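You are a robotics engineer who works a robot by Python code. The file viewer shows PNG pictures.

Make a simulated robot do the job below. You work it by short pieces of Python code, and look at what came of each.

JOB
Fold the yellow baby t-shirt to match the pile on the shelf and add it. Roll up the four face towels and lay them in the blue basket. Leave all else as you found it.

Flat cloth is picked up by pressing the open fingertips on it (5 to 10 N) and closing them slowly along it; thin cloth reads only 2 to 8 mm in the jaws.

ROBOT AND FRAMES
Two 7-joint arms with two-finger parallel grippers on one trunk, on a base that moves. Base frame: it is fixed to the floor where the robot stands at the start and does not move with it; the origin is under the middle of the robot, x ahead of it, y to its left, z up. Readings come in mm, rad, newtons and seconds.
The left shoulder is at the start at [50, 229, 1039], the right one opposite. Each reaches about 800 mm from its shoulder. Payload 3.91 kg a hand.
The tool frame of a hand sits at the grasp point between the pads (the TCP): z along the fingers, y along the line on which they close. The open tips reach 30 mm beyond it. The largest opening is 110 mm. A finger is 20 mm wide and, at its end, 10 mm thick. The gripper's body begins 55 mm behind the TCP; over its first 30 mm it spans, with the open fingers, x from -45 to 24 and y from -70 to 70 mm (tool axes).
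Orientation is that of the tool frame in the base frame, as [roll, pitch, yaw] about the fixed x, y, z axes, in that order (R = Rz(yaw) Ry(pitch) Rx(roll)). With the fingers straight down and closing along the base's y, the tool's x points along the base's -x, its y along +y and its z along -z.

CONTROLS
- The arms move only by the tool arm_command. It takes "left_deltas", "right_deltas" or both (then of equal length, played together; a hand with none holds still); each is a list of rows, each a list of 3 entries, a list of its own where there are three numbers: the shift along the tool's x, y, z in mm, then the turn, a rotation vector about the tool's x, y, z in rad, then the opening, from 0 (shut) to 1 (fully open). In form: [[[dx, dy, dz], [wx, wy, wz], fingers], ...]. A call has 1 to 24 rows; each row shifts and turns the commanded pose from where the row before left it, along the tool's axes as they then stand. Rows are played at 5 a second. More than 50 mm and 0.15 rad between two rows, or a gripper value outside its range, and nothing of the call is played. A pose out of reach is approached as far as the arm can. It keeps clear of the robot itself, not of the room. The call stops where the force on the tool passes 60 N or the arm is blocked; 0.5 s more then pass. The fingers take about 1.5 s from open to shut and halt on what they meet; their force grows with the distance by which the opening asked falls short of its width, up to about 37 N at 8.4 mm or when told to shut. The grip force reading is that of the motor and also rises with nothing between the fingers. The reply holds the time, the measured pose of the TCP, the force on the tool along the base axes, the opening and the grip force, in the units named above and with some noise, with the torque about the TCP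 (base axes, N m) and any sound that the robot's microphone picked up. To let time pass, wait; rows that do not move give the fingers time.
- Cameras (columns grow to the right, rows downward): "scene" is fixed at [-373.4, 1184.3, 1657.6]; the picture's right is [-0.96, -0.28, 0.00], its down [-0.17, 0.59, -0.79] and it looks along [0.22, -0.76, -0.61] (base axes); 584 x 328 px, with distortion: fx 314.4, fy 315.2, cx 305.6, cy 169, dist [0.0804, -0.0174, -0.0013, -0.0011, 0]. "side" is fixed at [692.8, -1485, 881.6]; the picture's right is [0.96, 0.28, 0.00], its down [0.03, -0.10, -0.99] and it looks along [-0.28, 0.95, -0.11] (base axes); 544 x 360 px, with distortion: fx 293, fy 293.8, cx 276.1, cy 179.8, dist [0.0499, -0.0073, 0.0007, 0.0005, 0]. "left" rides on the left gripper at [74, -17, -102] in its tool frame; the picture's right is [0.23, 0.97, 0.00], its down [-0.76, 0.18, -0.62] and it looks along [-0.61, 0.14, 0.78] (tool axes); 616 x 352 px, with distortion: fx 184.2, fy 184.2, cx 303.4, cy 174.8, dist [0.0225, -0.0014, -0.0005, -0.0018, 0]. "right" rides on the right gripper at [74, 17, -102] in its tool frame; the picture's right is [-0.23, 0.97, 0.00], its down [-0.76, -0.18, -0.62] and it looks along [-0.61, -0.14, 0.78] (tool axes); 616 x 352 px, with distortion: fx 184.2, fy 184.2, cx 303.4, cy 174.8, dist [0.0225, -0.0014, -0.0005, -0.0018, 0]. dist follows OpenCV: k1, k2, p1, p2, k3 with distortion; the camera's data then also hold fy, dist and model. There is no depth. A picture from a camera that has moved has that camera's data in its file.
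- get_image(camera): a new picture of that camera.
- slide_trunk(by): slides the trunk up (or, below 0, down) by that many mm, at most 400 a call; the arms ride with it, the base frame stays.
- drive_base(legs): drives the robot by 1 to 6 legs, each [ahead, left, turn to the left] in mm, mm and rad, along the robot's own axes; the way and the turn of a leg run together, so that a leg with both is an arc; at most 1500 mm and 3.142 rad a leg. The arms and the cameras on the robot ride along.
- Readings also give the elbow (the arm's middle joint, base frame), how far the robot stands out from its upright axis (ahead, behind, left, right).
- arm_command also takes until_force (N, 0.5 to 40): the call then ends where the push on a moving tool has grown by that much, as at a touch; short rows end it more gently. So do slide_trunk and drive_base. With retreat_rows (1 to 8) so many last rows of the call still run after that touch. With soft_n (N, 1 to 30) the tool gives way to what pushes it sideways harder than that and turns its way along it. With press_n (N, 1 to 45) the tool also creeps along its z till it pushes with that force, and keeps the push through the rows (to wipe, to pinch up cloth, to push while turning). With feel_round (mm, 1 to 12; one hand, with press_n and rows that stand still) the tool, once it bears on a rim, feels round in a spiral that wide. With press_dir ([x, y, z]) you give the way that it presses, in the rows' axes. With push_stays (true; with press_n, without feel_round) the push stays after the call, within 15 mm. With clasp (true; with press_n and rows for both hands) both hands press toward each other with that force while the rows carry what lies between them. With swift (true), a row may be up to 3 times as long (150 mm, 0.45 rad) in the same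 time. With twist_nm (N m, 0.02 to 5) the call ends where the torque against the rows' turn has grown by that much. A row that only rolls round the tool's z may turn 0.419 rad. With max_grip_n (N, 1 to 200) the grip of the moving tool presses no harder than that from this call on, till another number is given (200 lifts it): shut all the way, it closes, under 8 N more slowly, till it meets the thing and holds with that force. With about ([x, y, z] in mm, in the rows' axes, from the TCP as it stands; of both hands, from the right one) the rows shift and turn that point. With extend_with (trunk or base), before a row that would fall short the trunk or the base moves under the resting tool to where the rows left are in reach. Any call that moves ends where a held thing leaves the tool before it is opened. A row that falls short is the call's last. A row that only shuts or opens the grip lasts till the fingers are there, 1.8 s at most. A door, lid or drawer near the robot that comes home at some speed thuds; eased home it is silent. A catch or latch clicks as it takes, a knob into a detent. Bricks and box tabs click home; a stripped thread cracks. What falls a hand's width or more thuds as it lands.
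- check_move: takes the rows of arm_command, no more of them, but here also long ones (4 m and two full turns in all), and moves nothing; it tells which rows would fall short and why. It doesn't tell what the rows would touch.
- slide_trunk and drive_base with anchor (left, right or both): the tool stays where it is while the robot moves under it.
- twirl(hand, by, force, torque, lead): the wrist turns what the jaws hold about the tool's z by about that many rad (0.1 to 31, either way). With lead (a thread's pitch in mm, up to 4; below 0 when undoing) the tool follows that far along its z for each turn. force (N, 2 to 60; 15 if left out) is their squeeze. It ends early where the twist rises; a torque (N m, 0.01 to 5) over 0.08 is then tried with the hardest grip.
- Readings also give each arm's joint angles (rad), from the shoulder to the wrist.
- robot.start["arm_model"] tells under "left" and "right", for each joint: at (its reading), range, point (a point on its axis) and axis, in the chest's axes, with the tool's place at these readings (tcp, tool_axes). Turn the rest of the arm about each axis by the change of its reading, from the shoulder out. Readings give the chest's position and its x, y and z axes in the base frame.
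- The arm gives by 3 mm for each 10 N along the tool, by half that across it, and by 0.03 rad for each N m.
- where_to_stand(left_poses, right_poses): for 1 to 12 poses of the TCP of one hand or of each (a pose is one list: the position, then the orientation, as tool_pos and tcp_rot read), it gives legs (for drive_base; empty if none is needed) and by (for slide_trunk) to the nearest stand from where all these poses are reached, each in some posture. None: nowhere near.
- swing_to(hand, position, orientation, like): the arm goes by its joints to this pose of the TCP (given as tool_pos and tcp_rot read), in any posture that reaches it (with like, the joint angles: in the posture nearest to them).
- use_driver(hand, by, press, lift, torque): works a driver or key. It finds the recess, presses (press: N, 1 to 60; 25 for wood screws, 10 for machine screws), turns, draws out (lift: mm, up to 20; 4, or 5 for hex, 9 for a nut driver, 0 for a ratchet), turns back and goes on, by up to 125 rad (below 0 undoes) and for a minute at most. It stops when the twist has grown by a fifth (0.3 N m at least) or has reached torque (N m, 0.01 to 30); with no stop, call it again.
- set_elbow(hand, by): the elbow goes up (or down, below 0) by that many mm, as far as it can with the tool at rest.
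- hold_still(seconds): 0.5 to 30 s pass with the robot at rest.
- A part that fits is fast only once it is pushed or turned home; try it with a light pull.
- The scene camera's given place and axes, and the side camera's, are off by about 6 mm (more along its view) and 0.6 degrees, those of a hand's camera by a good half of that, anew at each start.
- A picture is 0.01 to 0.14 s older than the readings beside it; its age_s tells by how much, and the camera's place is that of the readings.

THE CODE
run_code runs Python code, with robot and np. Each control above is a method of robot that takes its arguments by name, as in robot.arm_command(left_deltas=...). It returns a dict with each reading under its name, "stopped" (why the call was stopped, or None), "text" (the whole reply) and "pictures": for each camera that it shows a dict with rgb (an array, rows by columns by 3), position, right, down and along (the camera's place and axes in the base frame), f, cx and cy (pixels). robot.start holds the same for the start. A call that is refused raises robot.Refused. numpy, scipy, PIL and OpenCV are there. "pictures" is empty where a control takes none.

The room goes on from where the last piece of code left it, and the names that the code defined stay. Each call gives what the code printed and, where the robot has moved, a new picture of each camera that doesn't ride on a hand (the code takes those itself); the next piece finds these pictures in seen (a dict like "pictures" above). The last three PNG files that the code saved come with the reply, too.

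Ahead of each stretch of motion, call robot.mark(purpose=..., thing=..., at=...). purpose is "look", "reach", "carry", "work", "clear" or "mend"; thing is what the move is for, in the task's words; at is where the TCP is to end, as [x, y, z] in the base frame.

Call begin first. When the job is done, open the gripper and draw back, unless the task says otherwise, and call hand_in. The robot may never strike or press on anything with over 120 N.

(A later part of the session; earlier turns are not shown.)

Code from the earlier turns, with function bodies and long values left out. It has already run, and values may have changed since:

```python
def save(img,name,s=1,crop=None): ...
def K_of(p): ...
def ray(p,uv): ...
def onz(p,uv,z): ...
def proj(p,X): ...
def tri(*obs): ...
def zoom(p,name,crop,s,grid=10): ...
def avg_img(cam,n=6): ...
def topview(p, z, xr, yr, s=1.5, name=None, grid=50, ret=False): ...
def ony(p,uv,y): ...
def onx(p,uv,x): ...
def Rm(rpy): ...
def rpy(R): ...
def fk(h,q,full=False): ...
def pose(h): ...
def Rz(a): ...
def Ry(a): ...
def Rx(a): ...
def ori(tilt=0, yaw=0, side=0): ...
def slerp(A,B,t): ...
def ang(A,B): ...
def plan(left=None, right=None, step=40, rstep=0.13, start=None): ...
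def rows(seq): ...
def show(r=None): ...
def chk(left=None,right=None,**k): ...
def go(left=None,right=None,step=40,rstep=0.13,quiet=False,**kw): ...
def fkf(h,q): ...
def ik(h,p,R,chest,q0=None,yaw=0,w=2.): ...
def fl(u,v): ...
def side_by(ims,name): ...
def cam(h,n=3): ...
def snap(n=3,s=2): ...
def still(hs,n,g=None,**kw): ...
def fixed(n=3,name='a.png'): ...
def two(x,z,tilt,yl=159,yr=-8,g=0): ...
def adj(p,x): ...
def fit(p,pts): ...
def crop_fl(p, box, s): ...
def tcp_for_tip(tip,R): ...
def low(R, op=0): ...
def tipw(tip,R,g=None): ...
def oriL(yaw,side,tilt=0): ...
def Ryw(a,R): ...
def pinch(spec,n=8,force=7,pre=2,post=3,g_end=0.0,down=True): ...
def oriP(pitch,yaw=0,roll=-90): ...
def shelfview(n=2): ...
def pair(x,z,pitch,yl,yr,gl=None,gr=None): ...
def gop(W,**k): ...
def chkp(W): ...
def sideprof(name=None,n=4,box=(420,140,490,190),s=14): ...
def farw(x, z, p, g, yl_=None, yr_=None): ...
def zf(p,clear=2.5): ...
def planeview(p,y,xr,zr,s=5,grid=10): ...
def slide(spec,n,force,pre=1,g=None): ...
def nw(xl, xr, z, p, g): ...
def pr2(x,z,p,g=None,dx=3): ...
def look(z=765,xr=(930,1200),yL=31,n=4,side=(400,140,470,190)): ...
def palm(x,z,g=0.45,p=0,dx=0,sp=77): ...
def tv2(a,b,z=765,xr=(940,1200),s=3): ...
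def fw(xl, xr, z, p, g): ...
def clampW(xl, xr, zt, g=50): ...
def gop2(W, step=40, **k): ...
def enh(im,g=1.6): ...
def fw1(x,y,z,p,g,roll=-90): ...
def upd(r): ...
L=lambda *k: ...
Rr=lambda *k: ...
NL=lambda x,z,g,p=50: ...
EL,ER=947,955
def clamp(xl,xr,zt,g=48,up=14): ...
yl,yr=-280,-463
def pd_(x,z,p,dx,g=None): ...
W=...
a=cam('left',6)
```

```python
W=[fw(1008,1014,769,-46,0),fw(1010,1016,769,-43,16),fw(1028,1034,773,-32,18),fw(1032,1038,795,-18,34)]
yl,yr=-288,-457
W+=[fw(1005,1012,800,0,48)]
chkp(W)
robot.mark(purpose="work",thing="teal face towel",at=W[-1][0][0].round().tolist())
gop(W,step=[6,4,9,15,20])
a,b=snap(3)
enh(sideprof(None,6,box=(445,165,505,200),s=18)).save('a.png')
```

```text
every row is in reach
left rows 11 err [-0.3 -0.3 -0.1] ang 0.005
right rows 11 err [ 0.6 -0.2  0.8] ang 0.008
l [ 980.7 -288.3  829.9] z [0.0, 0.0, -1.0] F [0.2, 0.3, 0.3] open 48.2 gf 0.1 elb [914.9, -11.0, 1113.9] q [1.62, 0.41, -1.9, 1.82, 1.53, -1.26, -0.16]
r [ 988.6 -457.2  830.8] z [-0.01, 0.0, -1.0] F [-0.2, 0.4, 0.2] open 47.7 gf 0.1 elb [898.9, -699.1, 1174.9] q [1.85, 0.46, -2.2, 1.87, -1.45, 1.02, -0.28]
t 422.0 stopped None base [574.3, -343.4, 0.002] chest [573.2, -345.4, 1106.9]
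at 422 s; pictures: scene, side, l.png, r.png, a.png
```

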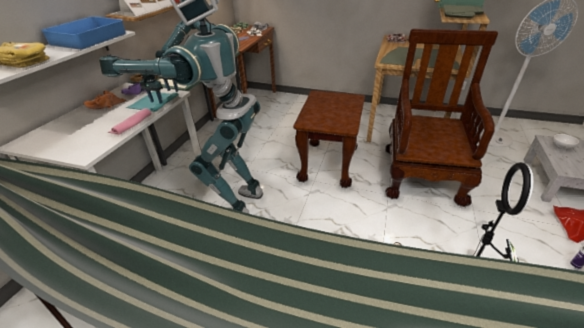

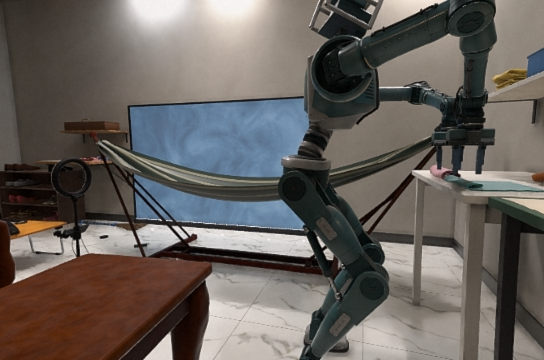

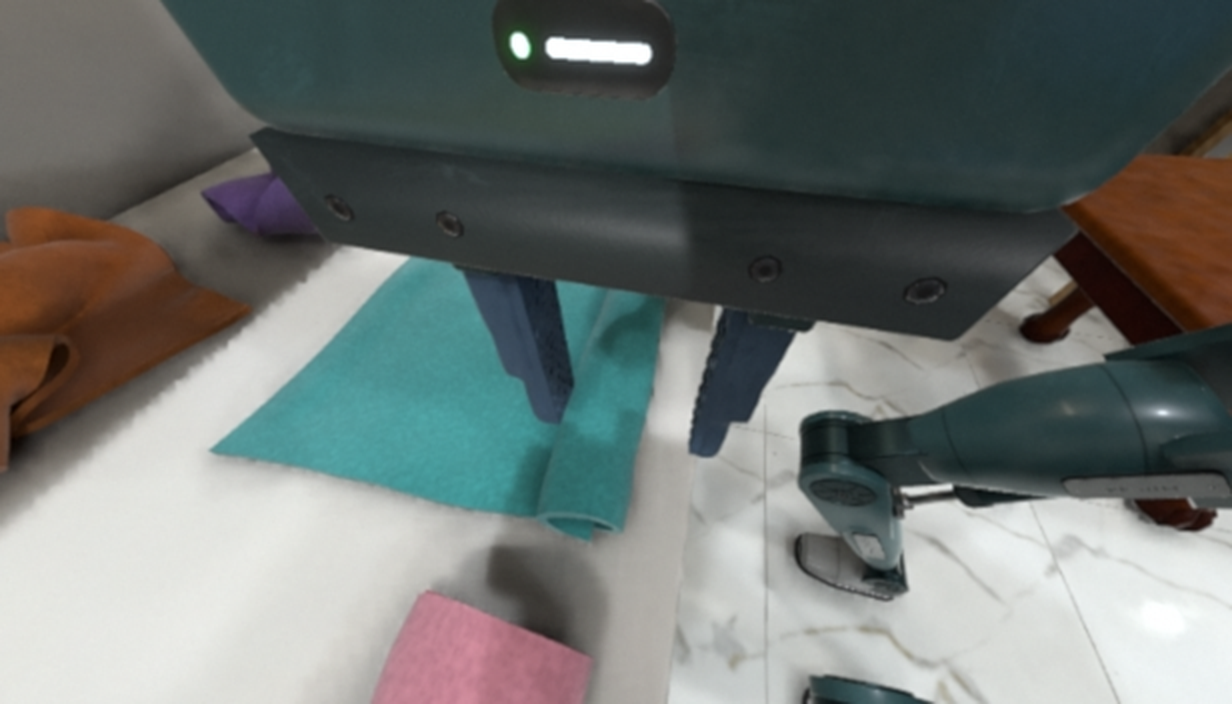

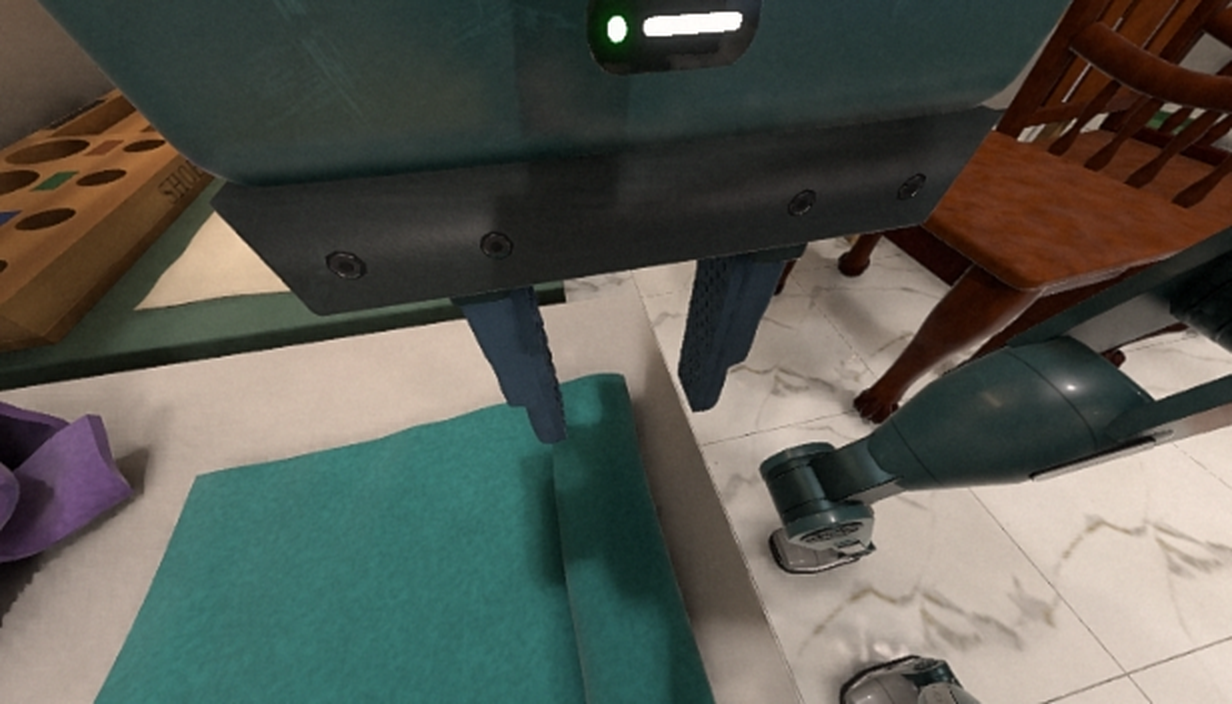

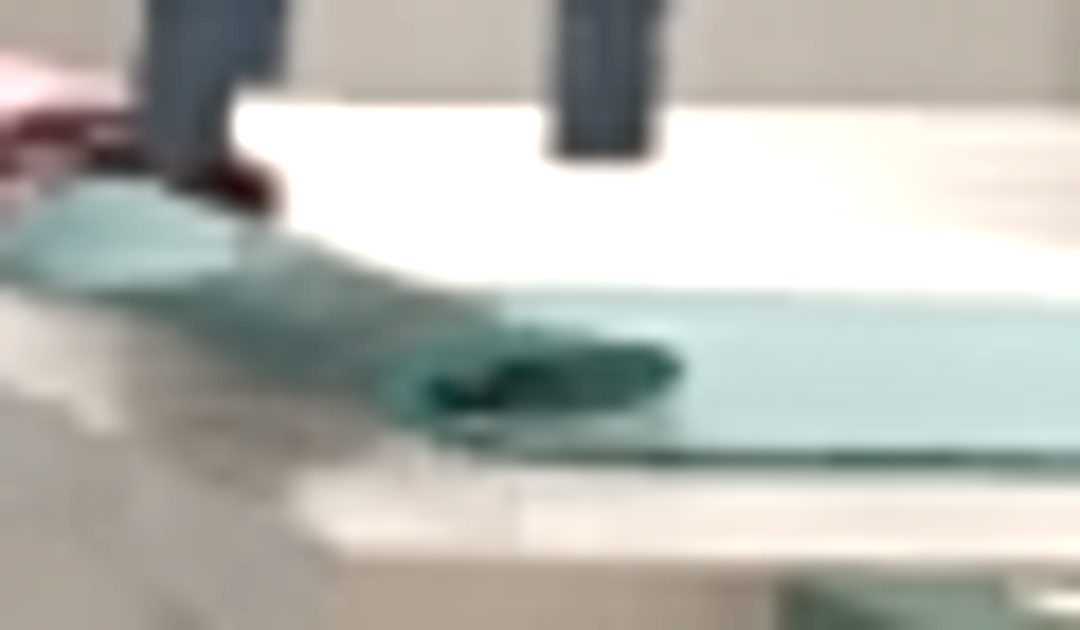

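```python
side_by([topview(a,763,(930,1200),(-380,-200),s=3,grid=20),topview(b,763,(930,1200),(-540,-360),s=3,grid=20)],'l.png')
enh(crop_fl(a,(500,460,680,580),10)).save('a.png')
```

```text
at 422 s; pictures: l.png, a.png
```

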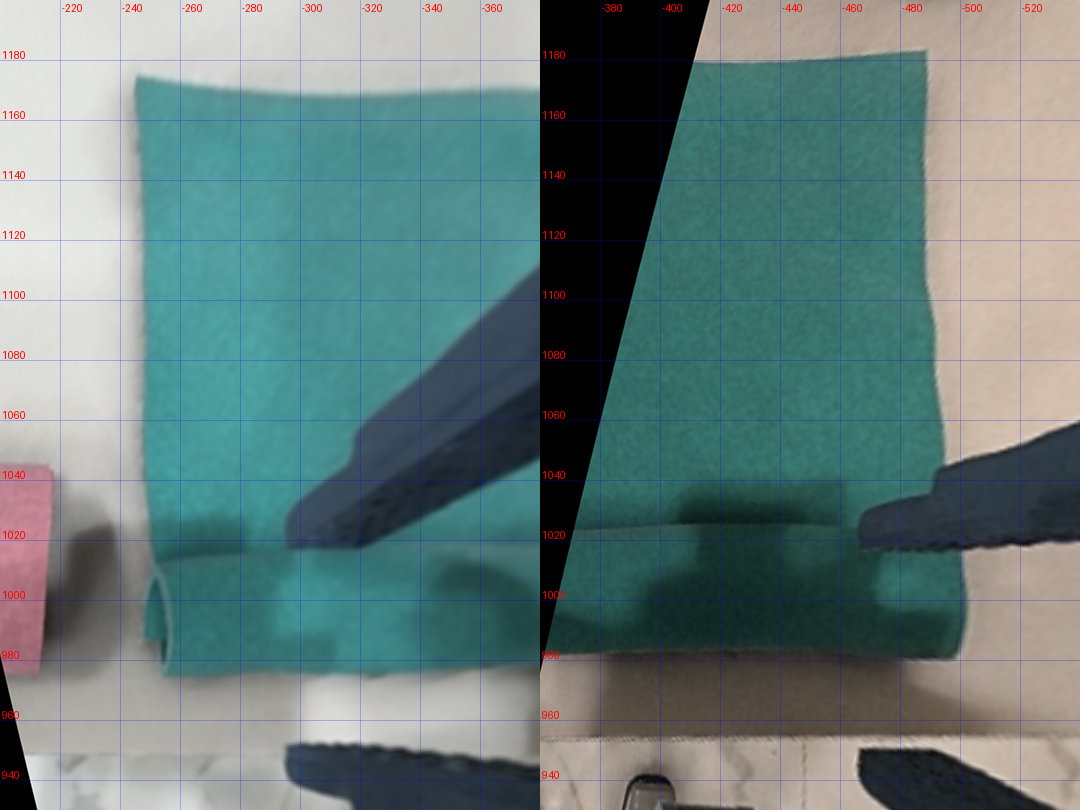

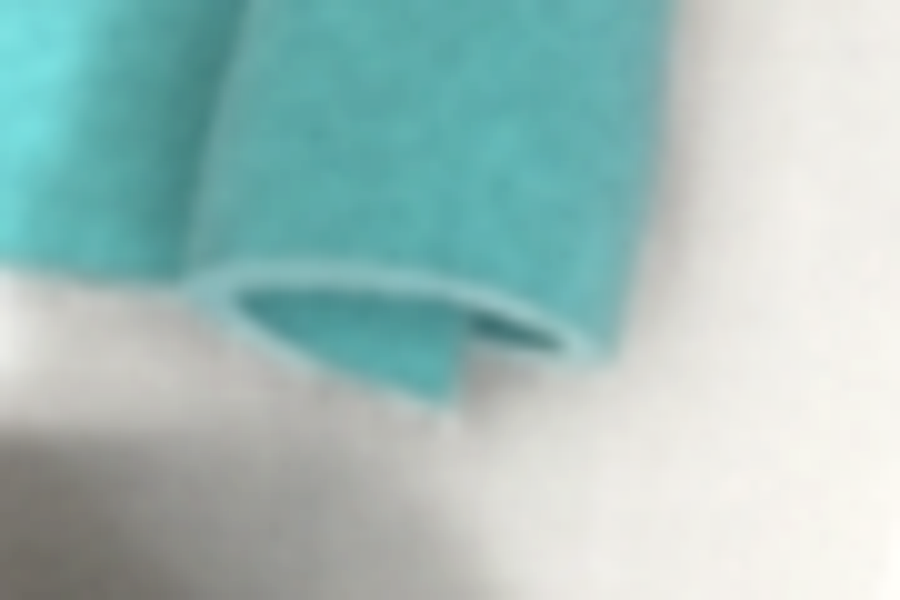

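```python
robot.mark(purpose="reach",thing="teal face towel",at=[932,yl,792])
ok=clamp(1001,1007,765)
print(ok)
a,b=snap(3)
enh(sideprof(None,6,box=(435,160,505,200),s=16)).save('a.png')
```

```text
clamp err [0.8 0.8]
l [ 929.5 -287.8  790.4] z [0.74, -0.0, -0.67] F [0.2, -0.3, 0.7] open 8.6 gf 33.6 elb [926.0, -61.0, 1061.1] q [1.46, 0.23, -2.26, 2.24, 0.34, -1.65, 0.75]
r [ 937.9 -457.4  789.1] z [0.75, -0.0, -0.67] F [-0.3, 0.2, 0.3] open 6.8 gf 21.2 elb [927.8, -628.0, 1125.1] q [1.68, 0.21, -2.53, 2.31, -2.82, 1.5, 0.98]
t 426.2 stopped None base [574.2, -343.4, 0.002] chest [573.1, -345.3, 1106.0]
True
at 426 s; pictures: scene, side, l.png, r.png, a.png
```

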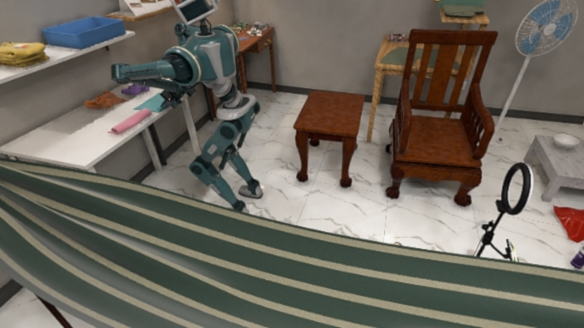

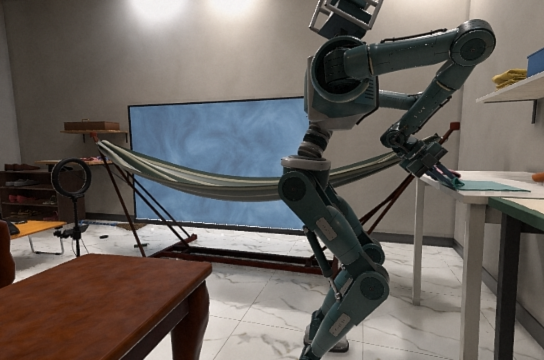

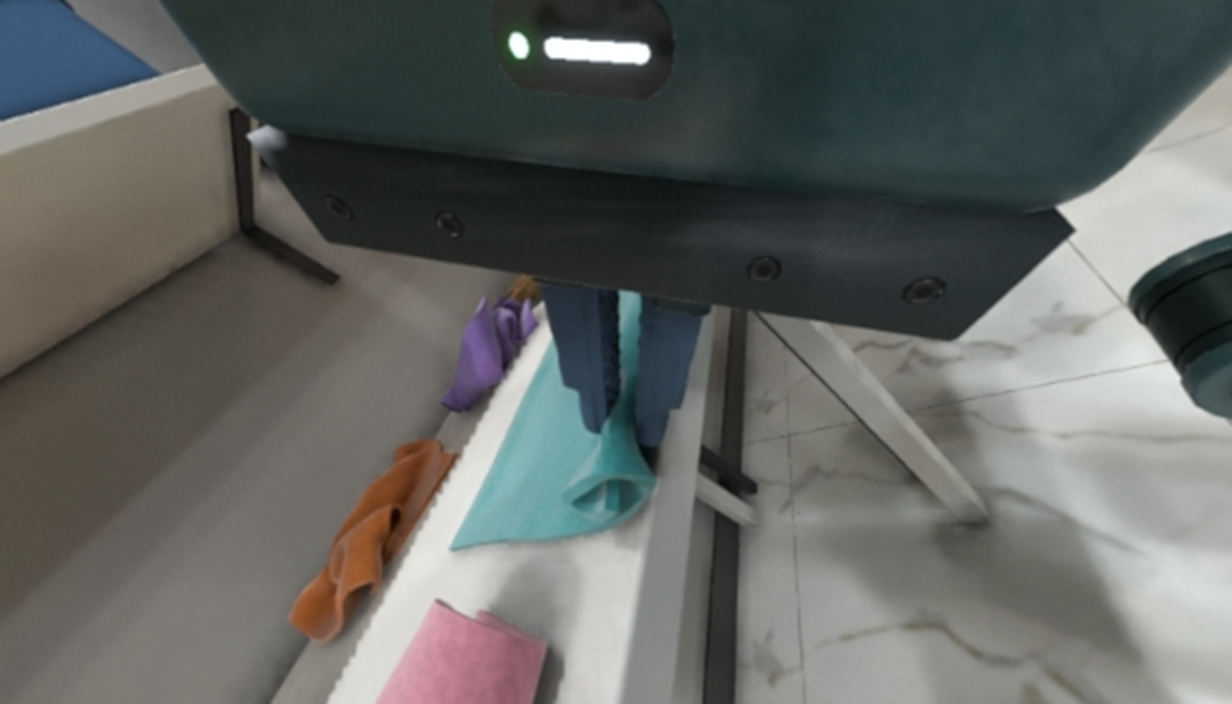

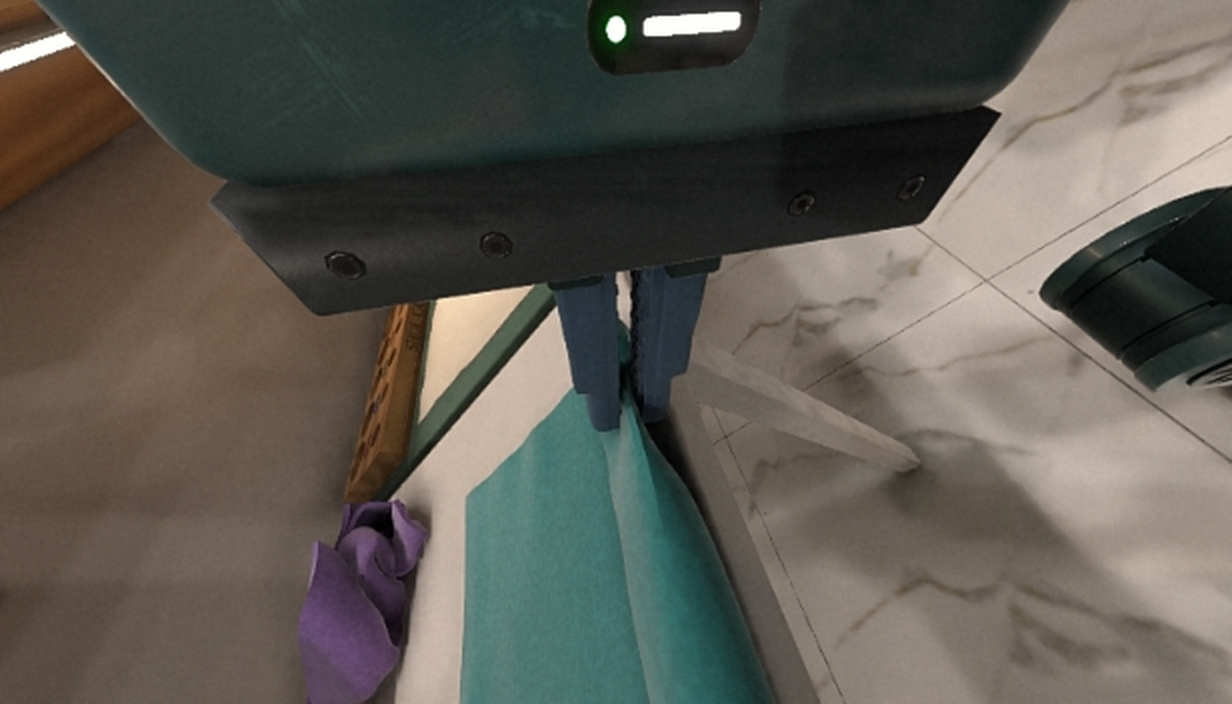

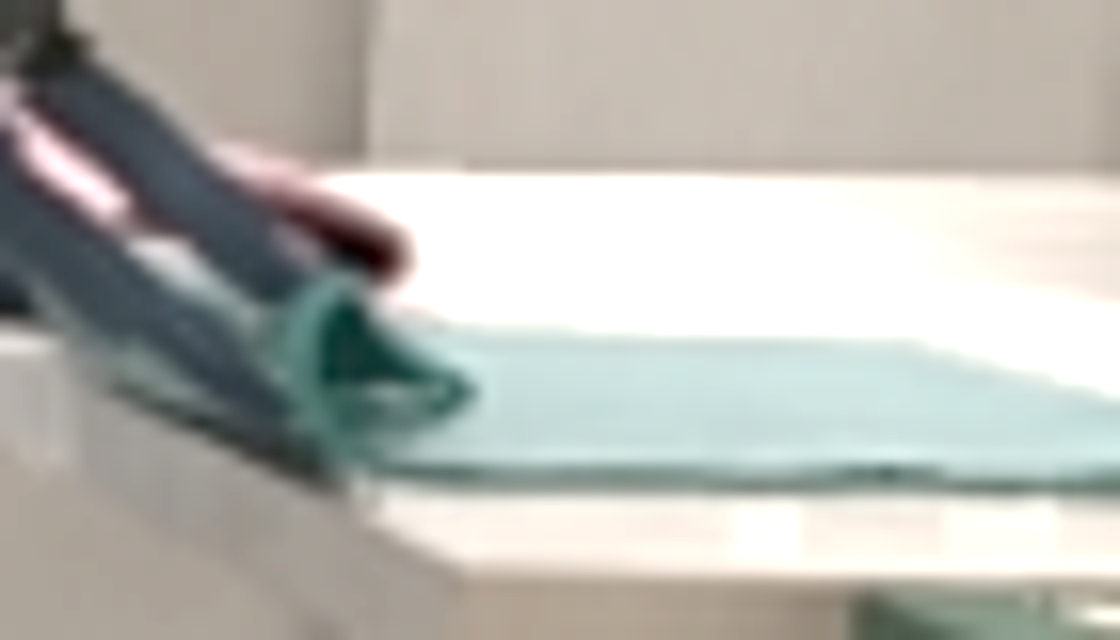

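```python
side_by([topview(a,765,(920,1040),(-340,-220),s=5,grid=10),topview(b,765,(920,1040),(-500,-380),s=5,grid=10)],'l.png')
for h in('left','right'):
    p,R=pose(h);print(p+30*R[:,2])
```

```text
[ 951.8 -287.9  770.4]
[ 960.3 -457.5  769.1]
at 426 s; pictures: l.png
```

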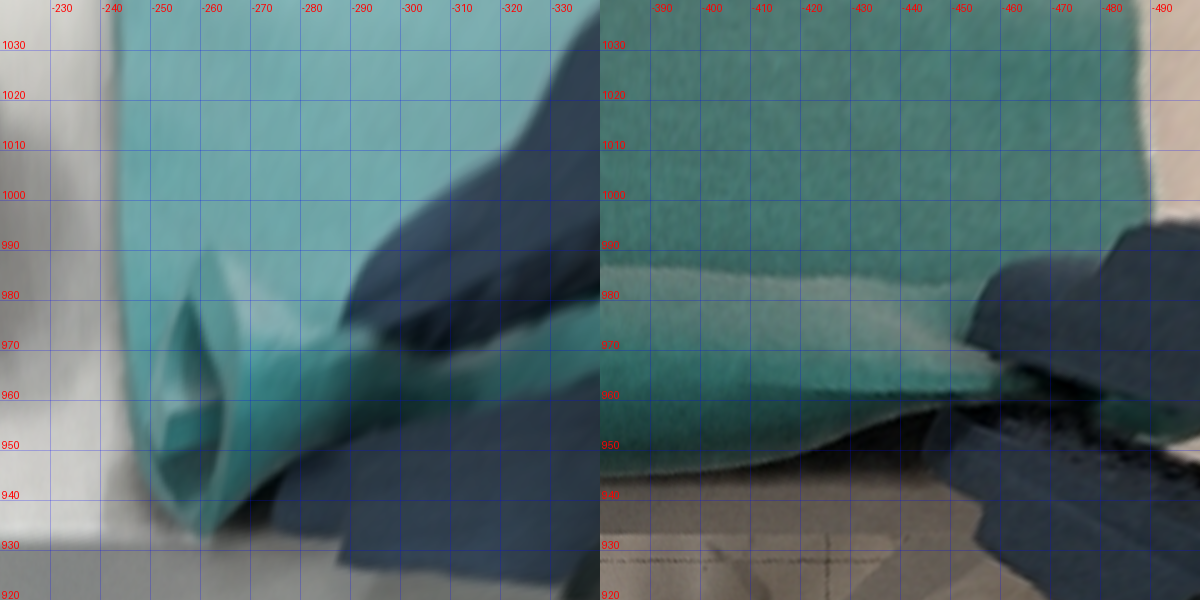

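```python
W=[pr2(962,779,24,dx=8),pr2(972,783,0,dx=8),pr2(983,781,-24,dx=8),pr2(990,775,-46,dx=8),fw(996,1004,771,-42,17),fw(1020,1028,771,-28,19),fw(1028,1036,792,-16,32),fw(1000,1008,803,0,48)]
chkp(W)
robot.mark(purpose="work",thing="teal face towel",at=W[-1][0][0].round().tolist())
gop(W,step=[10,10,10,10,4,9,15,20],rstep=0.145)
a,b=snap(3)
side_by([topview(a,765,(930,1200),(-380,-200),s=3,grid=20),topview(b,765,(930,1200),(-540,-360),s=3,grid=20)],'r.png')
enh(sideprof(None,6,box=(445,165,505,200),s=18)).save('a.png')
```

```text
every row is in reach
left rows 20 err [ 0.6 -0.3 -0.2] ang 0.004
right rows 20 err [0.2 0.5 0. ] ang 0.006
l [ 976.6 -288.3  832.8] z [-0.0, -0.0, -1.0] F [0.2, -0.1, 0.5] open 48.0 gf 0.1 elb [916.0, -13.0, 1128.1] q [1.67, 0.4, -1.96, 1.84, 1.57, -1.21, -0.15]
r [ 984.2 -456.5  833. ] z [0.0, -0.0, -1.0] F [-0.4, -0.1, 0.2] open 47.7 gf 0.1 elb [898.0, -698.0, 1179.0] q [1.87, 0.46, -2.22, 1.89, -1.45, 1.02, -0.26]
t 430.7 stopped None base [574.2, -343.4, 0.002] chest [573.3, -345.4, 1105.9]
at 431 s; pictures: scene, side, l.png, r.png, a.png
```

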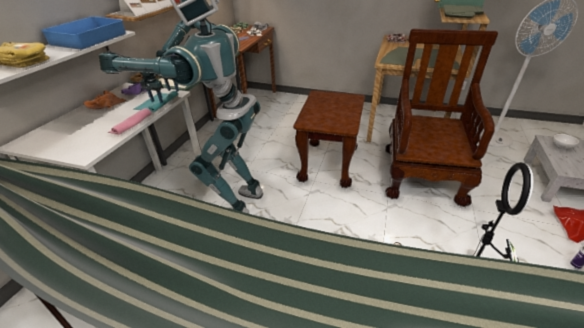

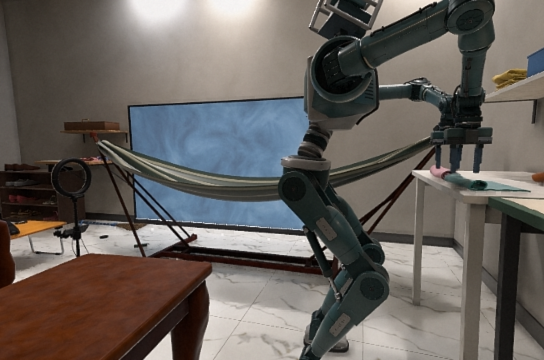

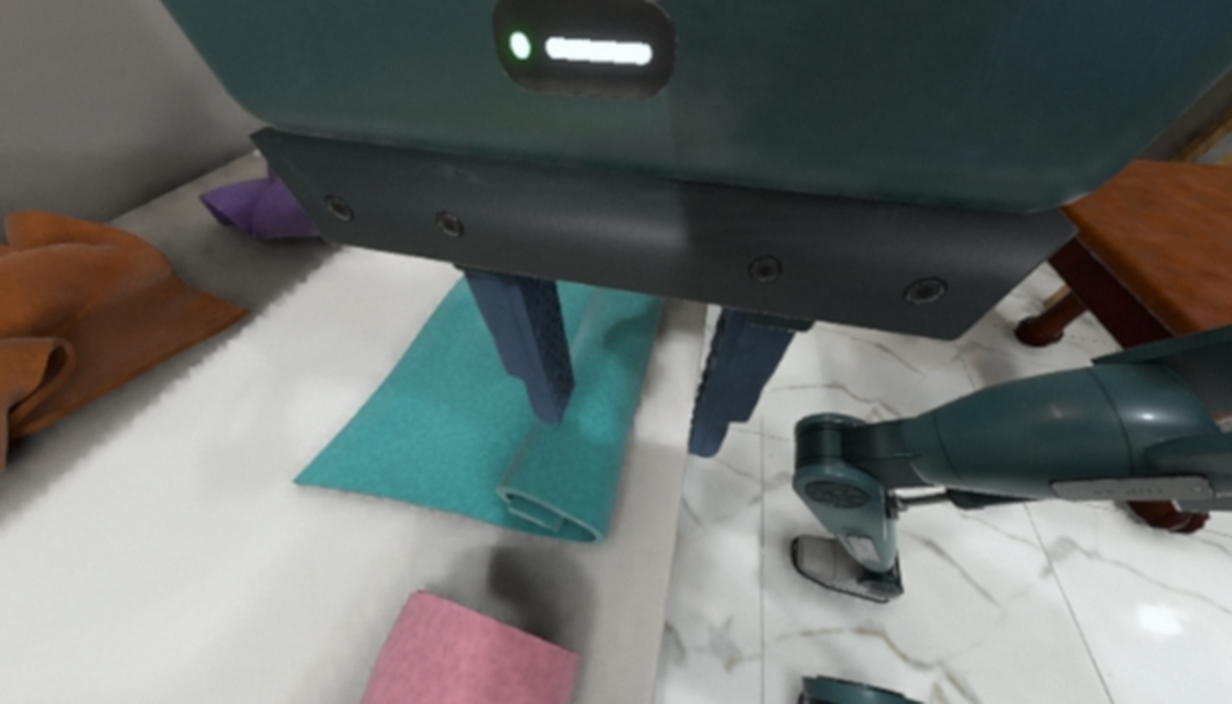

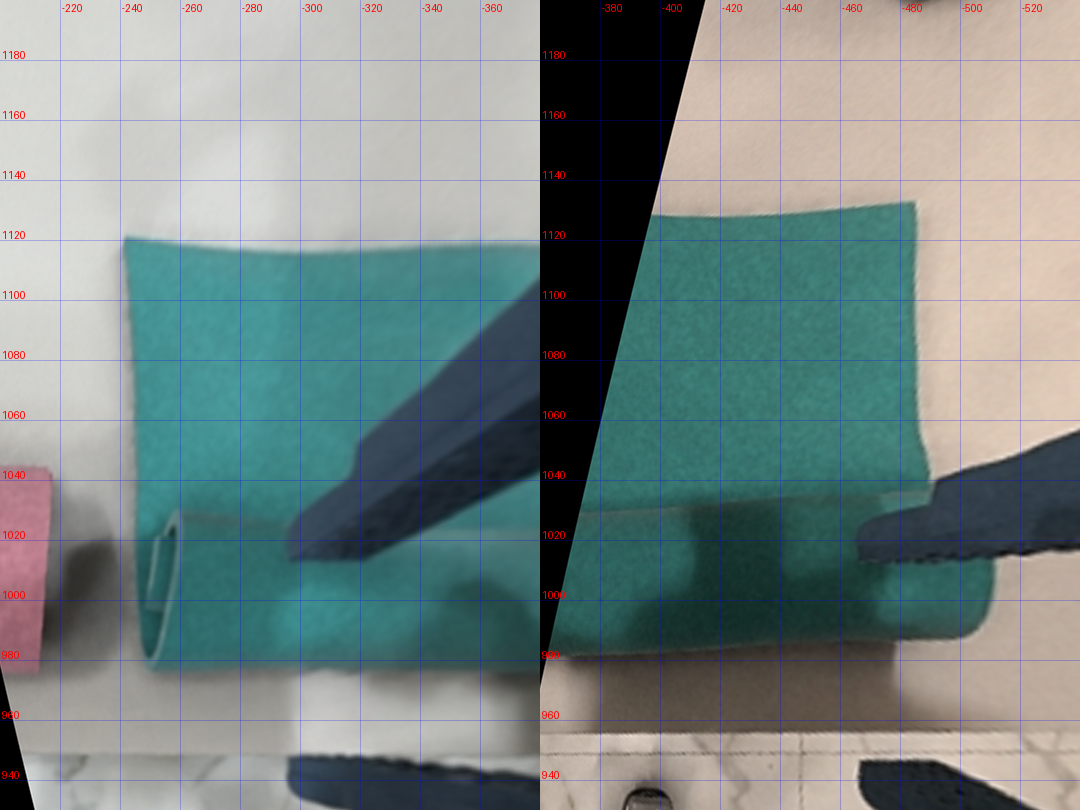

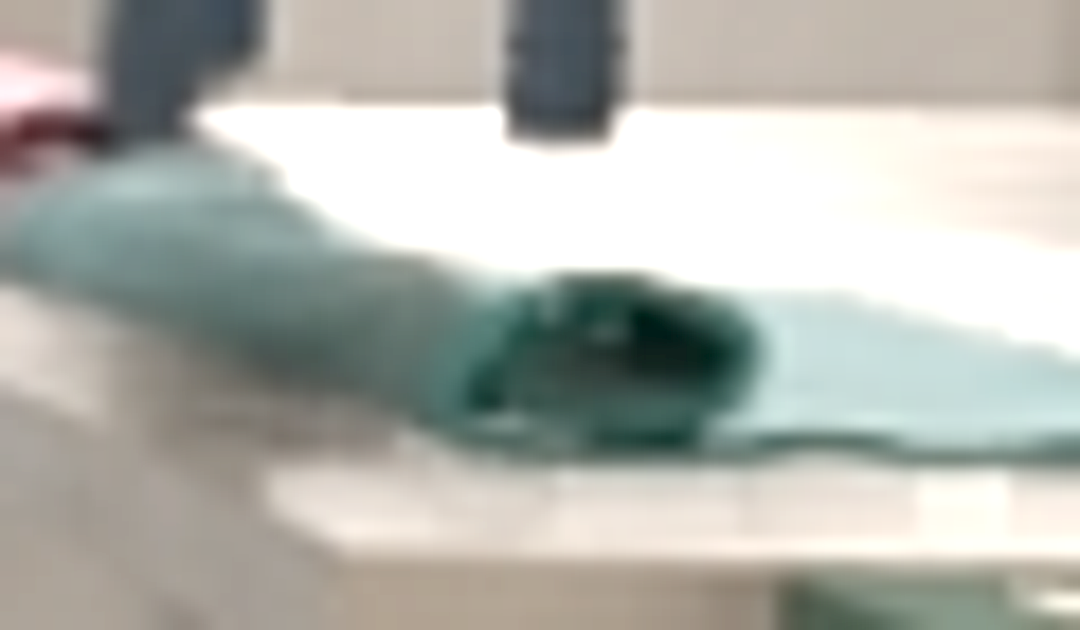

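```python
a=cam('left',8)
side_by([enh(crop_fl(a,(470,450,650,570),9)),enh(topview(a,765,(960,1050),(-290,-230),s=8,grid=10))],'a.png')
```

```text
at 431 s; pictures: a.png
```

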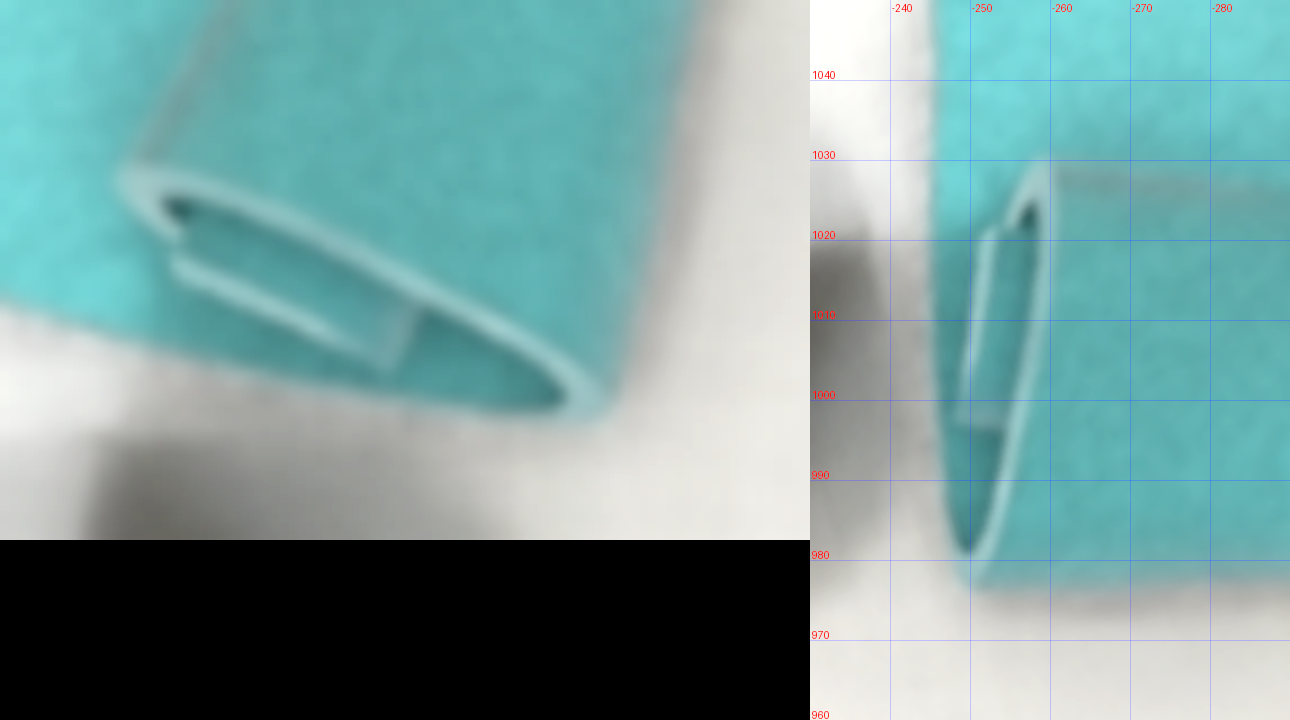

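```python
robot.mark(purpose="reach",thing="teal face towel",at=[932,yl,792])
ok=clamp(1008,1016,767.5,up=18)
print(ok)
a,b=snap(3)
side_by([topview(a,767,(920,1040),(-340,-220),s=5,grid=10),topview(b,767,(920,1040),(-500,-380),s=5,grid=10)],'r.png')
enh(sideprof(None,6,box=(435,160,505,200),s=16)).save('a.png')
```

```text
clamp err [0.8 0.6]
l [ 929.6 -287.3  791.9] z [0.74, -0.0, -0.67] F [0.1, -1.0, 0.9] open 8.1 gf 36.7 elb [929.9, -73.9, 1078.0] q [1.52, 0.19, -2.3, 2.24, 0.38, -1.63, 0.8]
r [ 938.1 -456.9  792.9] z [0.74, 0.0, -0.67] F [-0.5, 1.1, 0.1] open 8.4 gf 36.8 elb [928.0, -629.9, 1129.1] q [1.7, 0.22, -2.52, 2.32, -2.81, 1.48, 0.97]
t 435.1 stopped None base [574.2, -343.4, 0.002] chest [573.0, -345.6, 1107.3]
True
at 435 s; pictures: scene, side, l.png, r.png, a.png
```

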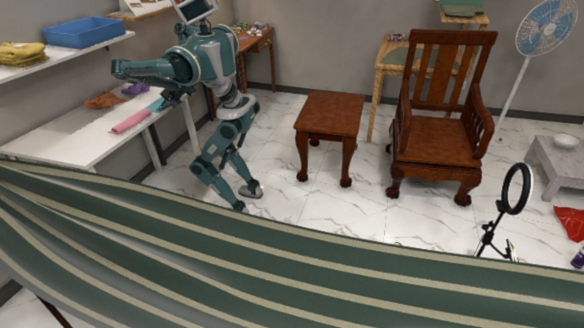

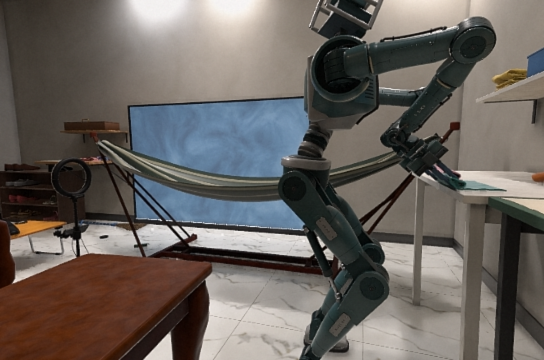

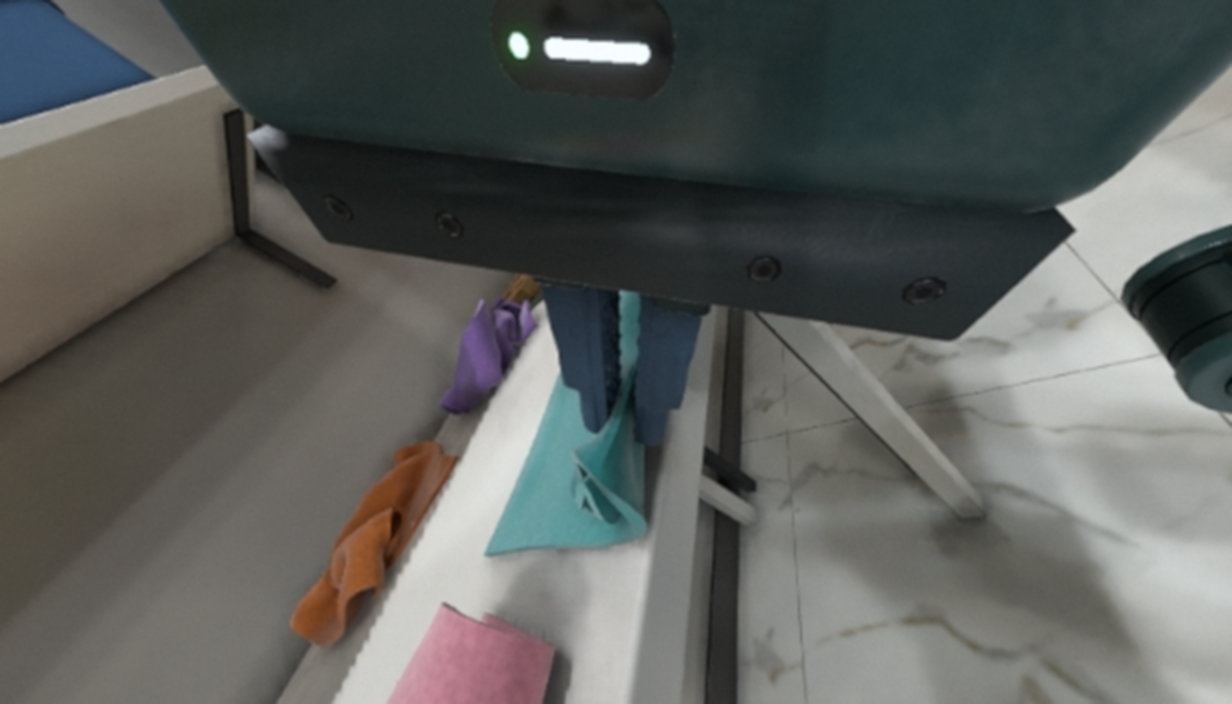

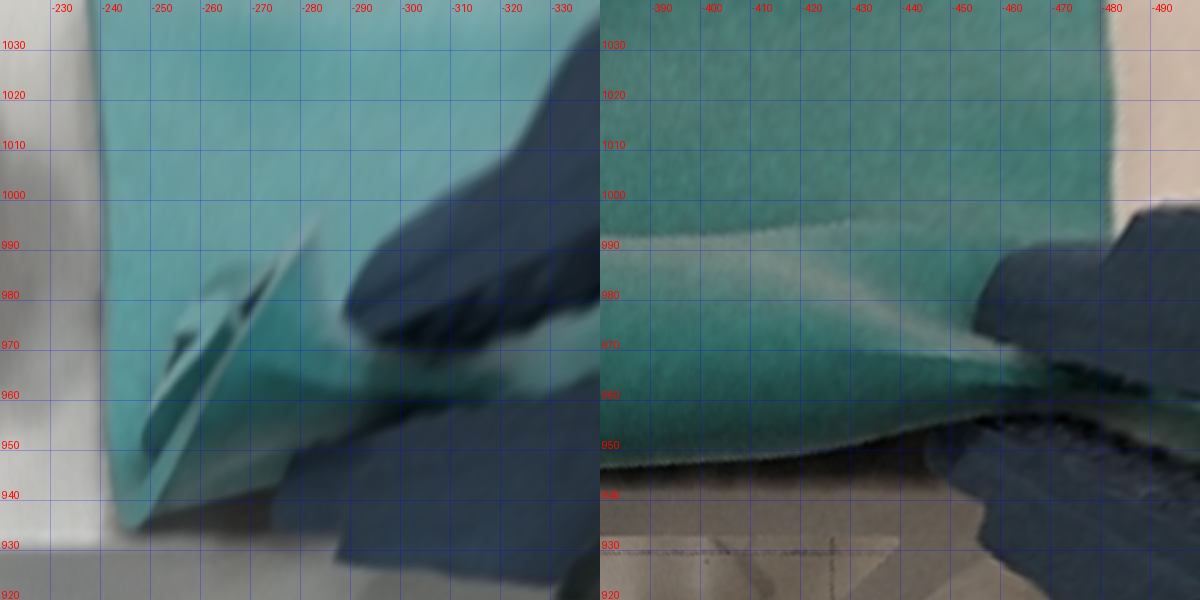

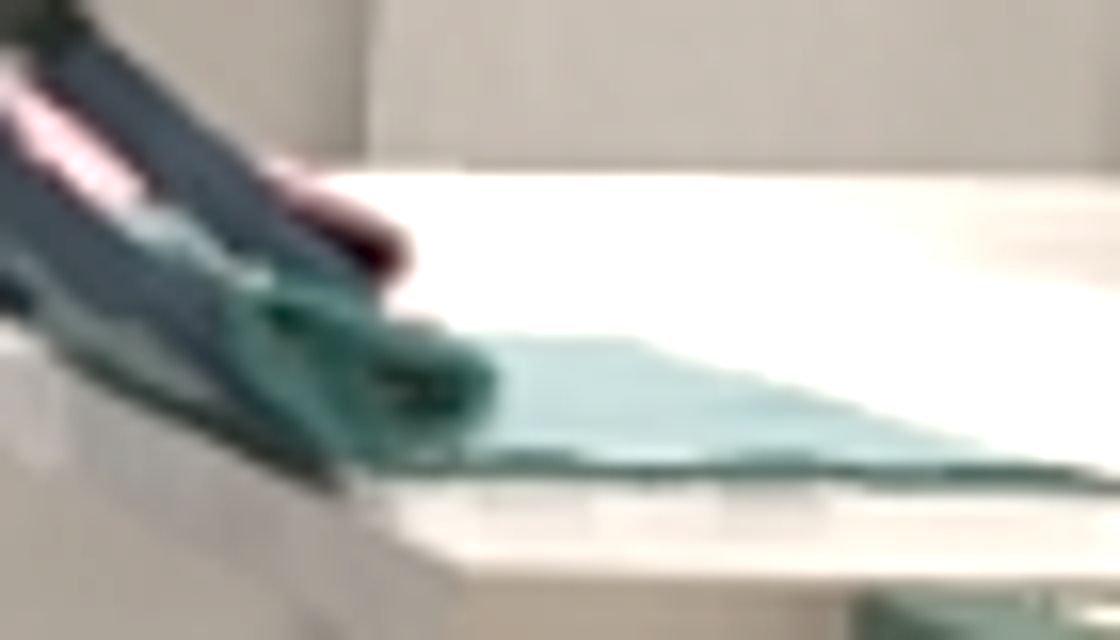

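```python
W=[pr2(961,780,24,dx=8),pr2(970,784,0,dx=8),pr2(979,782,-24,dx=8),pr2(985,776,-46,dx=8),fw(991,999,772,-42,18),fw(1019,1027,771,-28,20),fw(1028,1036,794,-16,34),fw(1002,1010,808,0,52)]
chkp(W)
robot.mark(purpose="work",thing="teal face towel",at=W[-1][0][0].round().tolist())
gop(W,step=[10,10,10,10,4,9,15,20],rstep=0.145)
a,b=snap(4)
side_by([topview(a,765,(930,1200),(-380,-200),s=3,grid=20),topview(b,765,(930,1200),(-540,-360),s=3,grid=20)],'r.png')
side_by([enh(crop_fl(a,(460,430,660,570),7)),enh(sideprof(None,6,box=(455,165,505,200),s=14))],'a.png')
```

```text
every row is in reach
left rows 22 err [-0.2  0.2  0.1] ang 0.009
right rows 22 err [-0.8 -0.4  0.3] ang 0.009
l [ 975.8 -287.8  838.1] z [0.0, -0.01, -1.0] F [0.3, 0.3, 0.4] open 52.4 gf 0.0 elb [914.9, -15.9, 1145.2] q [1.73, 0.39, -2.01, 1.85, 1.61, -1.16, -0.14]
r [ 983.2 -457.4  838.3] z [0.01, -0.01, -1.0] F [-0.4, 0.0, 0.1] open 51.9 gf 0.0 elb [896.9, -700.0, 1183.1] q [1.88, 0.47, -2.21, 1.91, -1.45, 1.02, -0.25]
t 440.0 stopped None base [574.2, -343.4, 0.002] chest [573.1, -345.5, 1107.3]
at 440 s; pictures: scene, side, l.png, r.png, a.png
```

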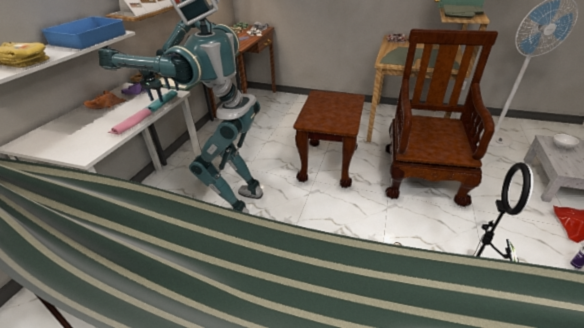

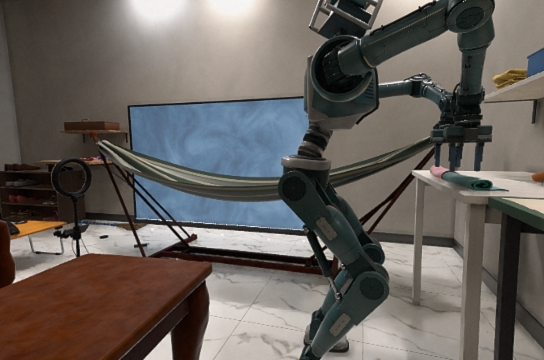

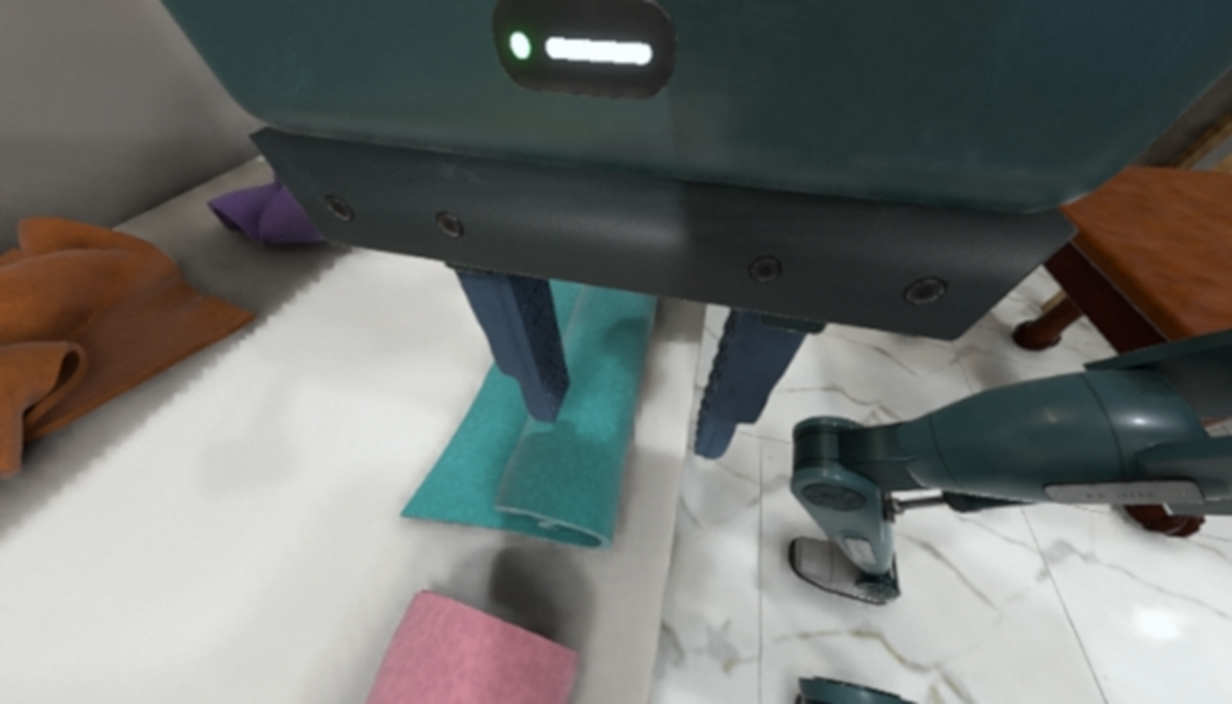

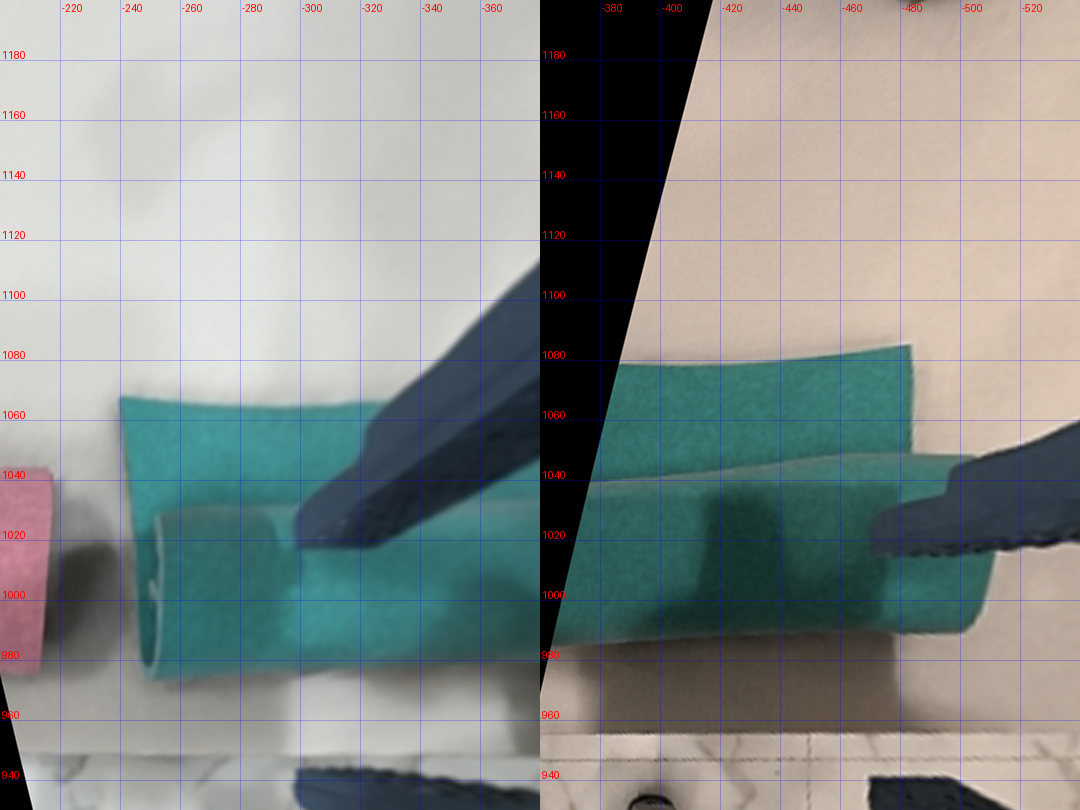

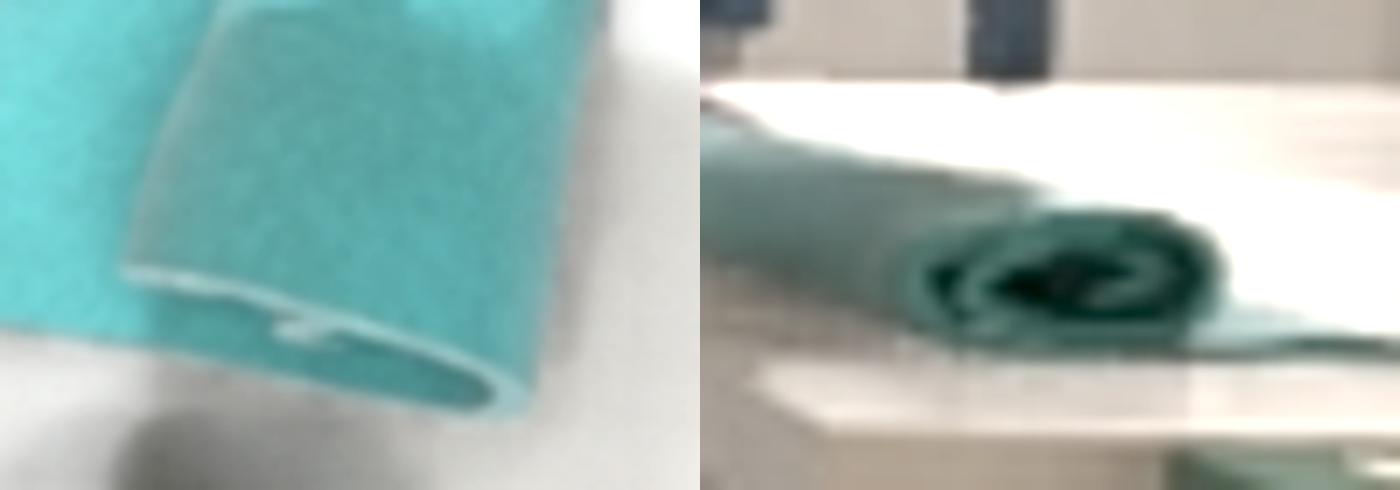

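```python
robot.mark(purpose="reach",thing="teal face towel",at=[932,yl,794])
ok=clamp(1008,1022,769.5,g=52,up=22)
print(ok)
a,b=snap(3)
side_by([topview(a,768,(920,1040),(-340,-220),s=5,grid=10),topview(b,768,(920,1040),(-500,-380),s=5,grid=10)],'r.png')
enh(sideprof(None,6,box=(435,160,505,200),s=16)).save('a.png')
```

```text
clamp err [0.2 0.7]
l [ 929.8 -288.   794.2] z [0.74, 0.0, -0.67] F [0.3, -0.6, 0.9] open 10.8 gf 35.4 elb [931.9, -83.9, 1091.0] q [1.56, 0.16, -2.33, 2.24, 0.43, -1.6, 0.85]
r [ 937.9 -456.7  793.7] z [0.74, 0.01, -0.67] F [0.0, 1.4, 0.4] open 9.2 gf 37.2 elb [928.1, -628.9, 1132.0] q [1.7, 0.21, -2.53, 2.32, -2.81, 1.48, 0.98]
t 444.6 stopped None base [574.2, -343.4, 0.002] chest [573.3, -345.6, 1106.7]
True
at 445 s; pictures: scene, side, l.png, r.png, a.png
```

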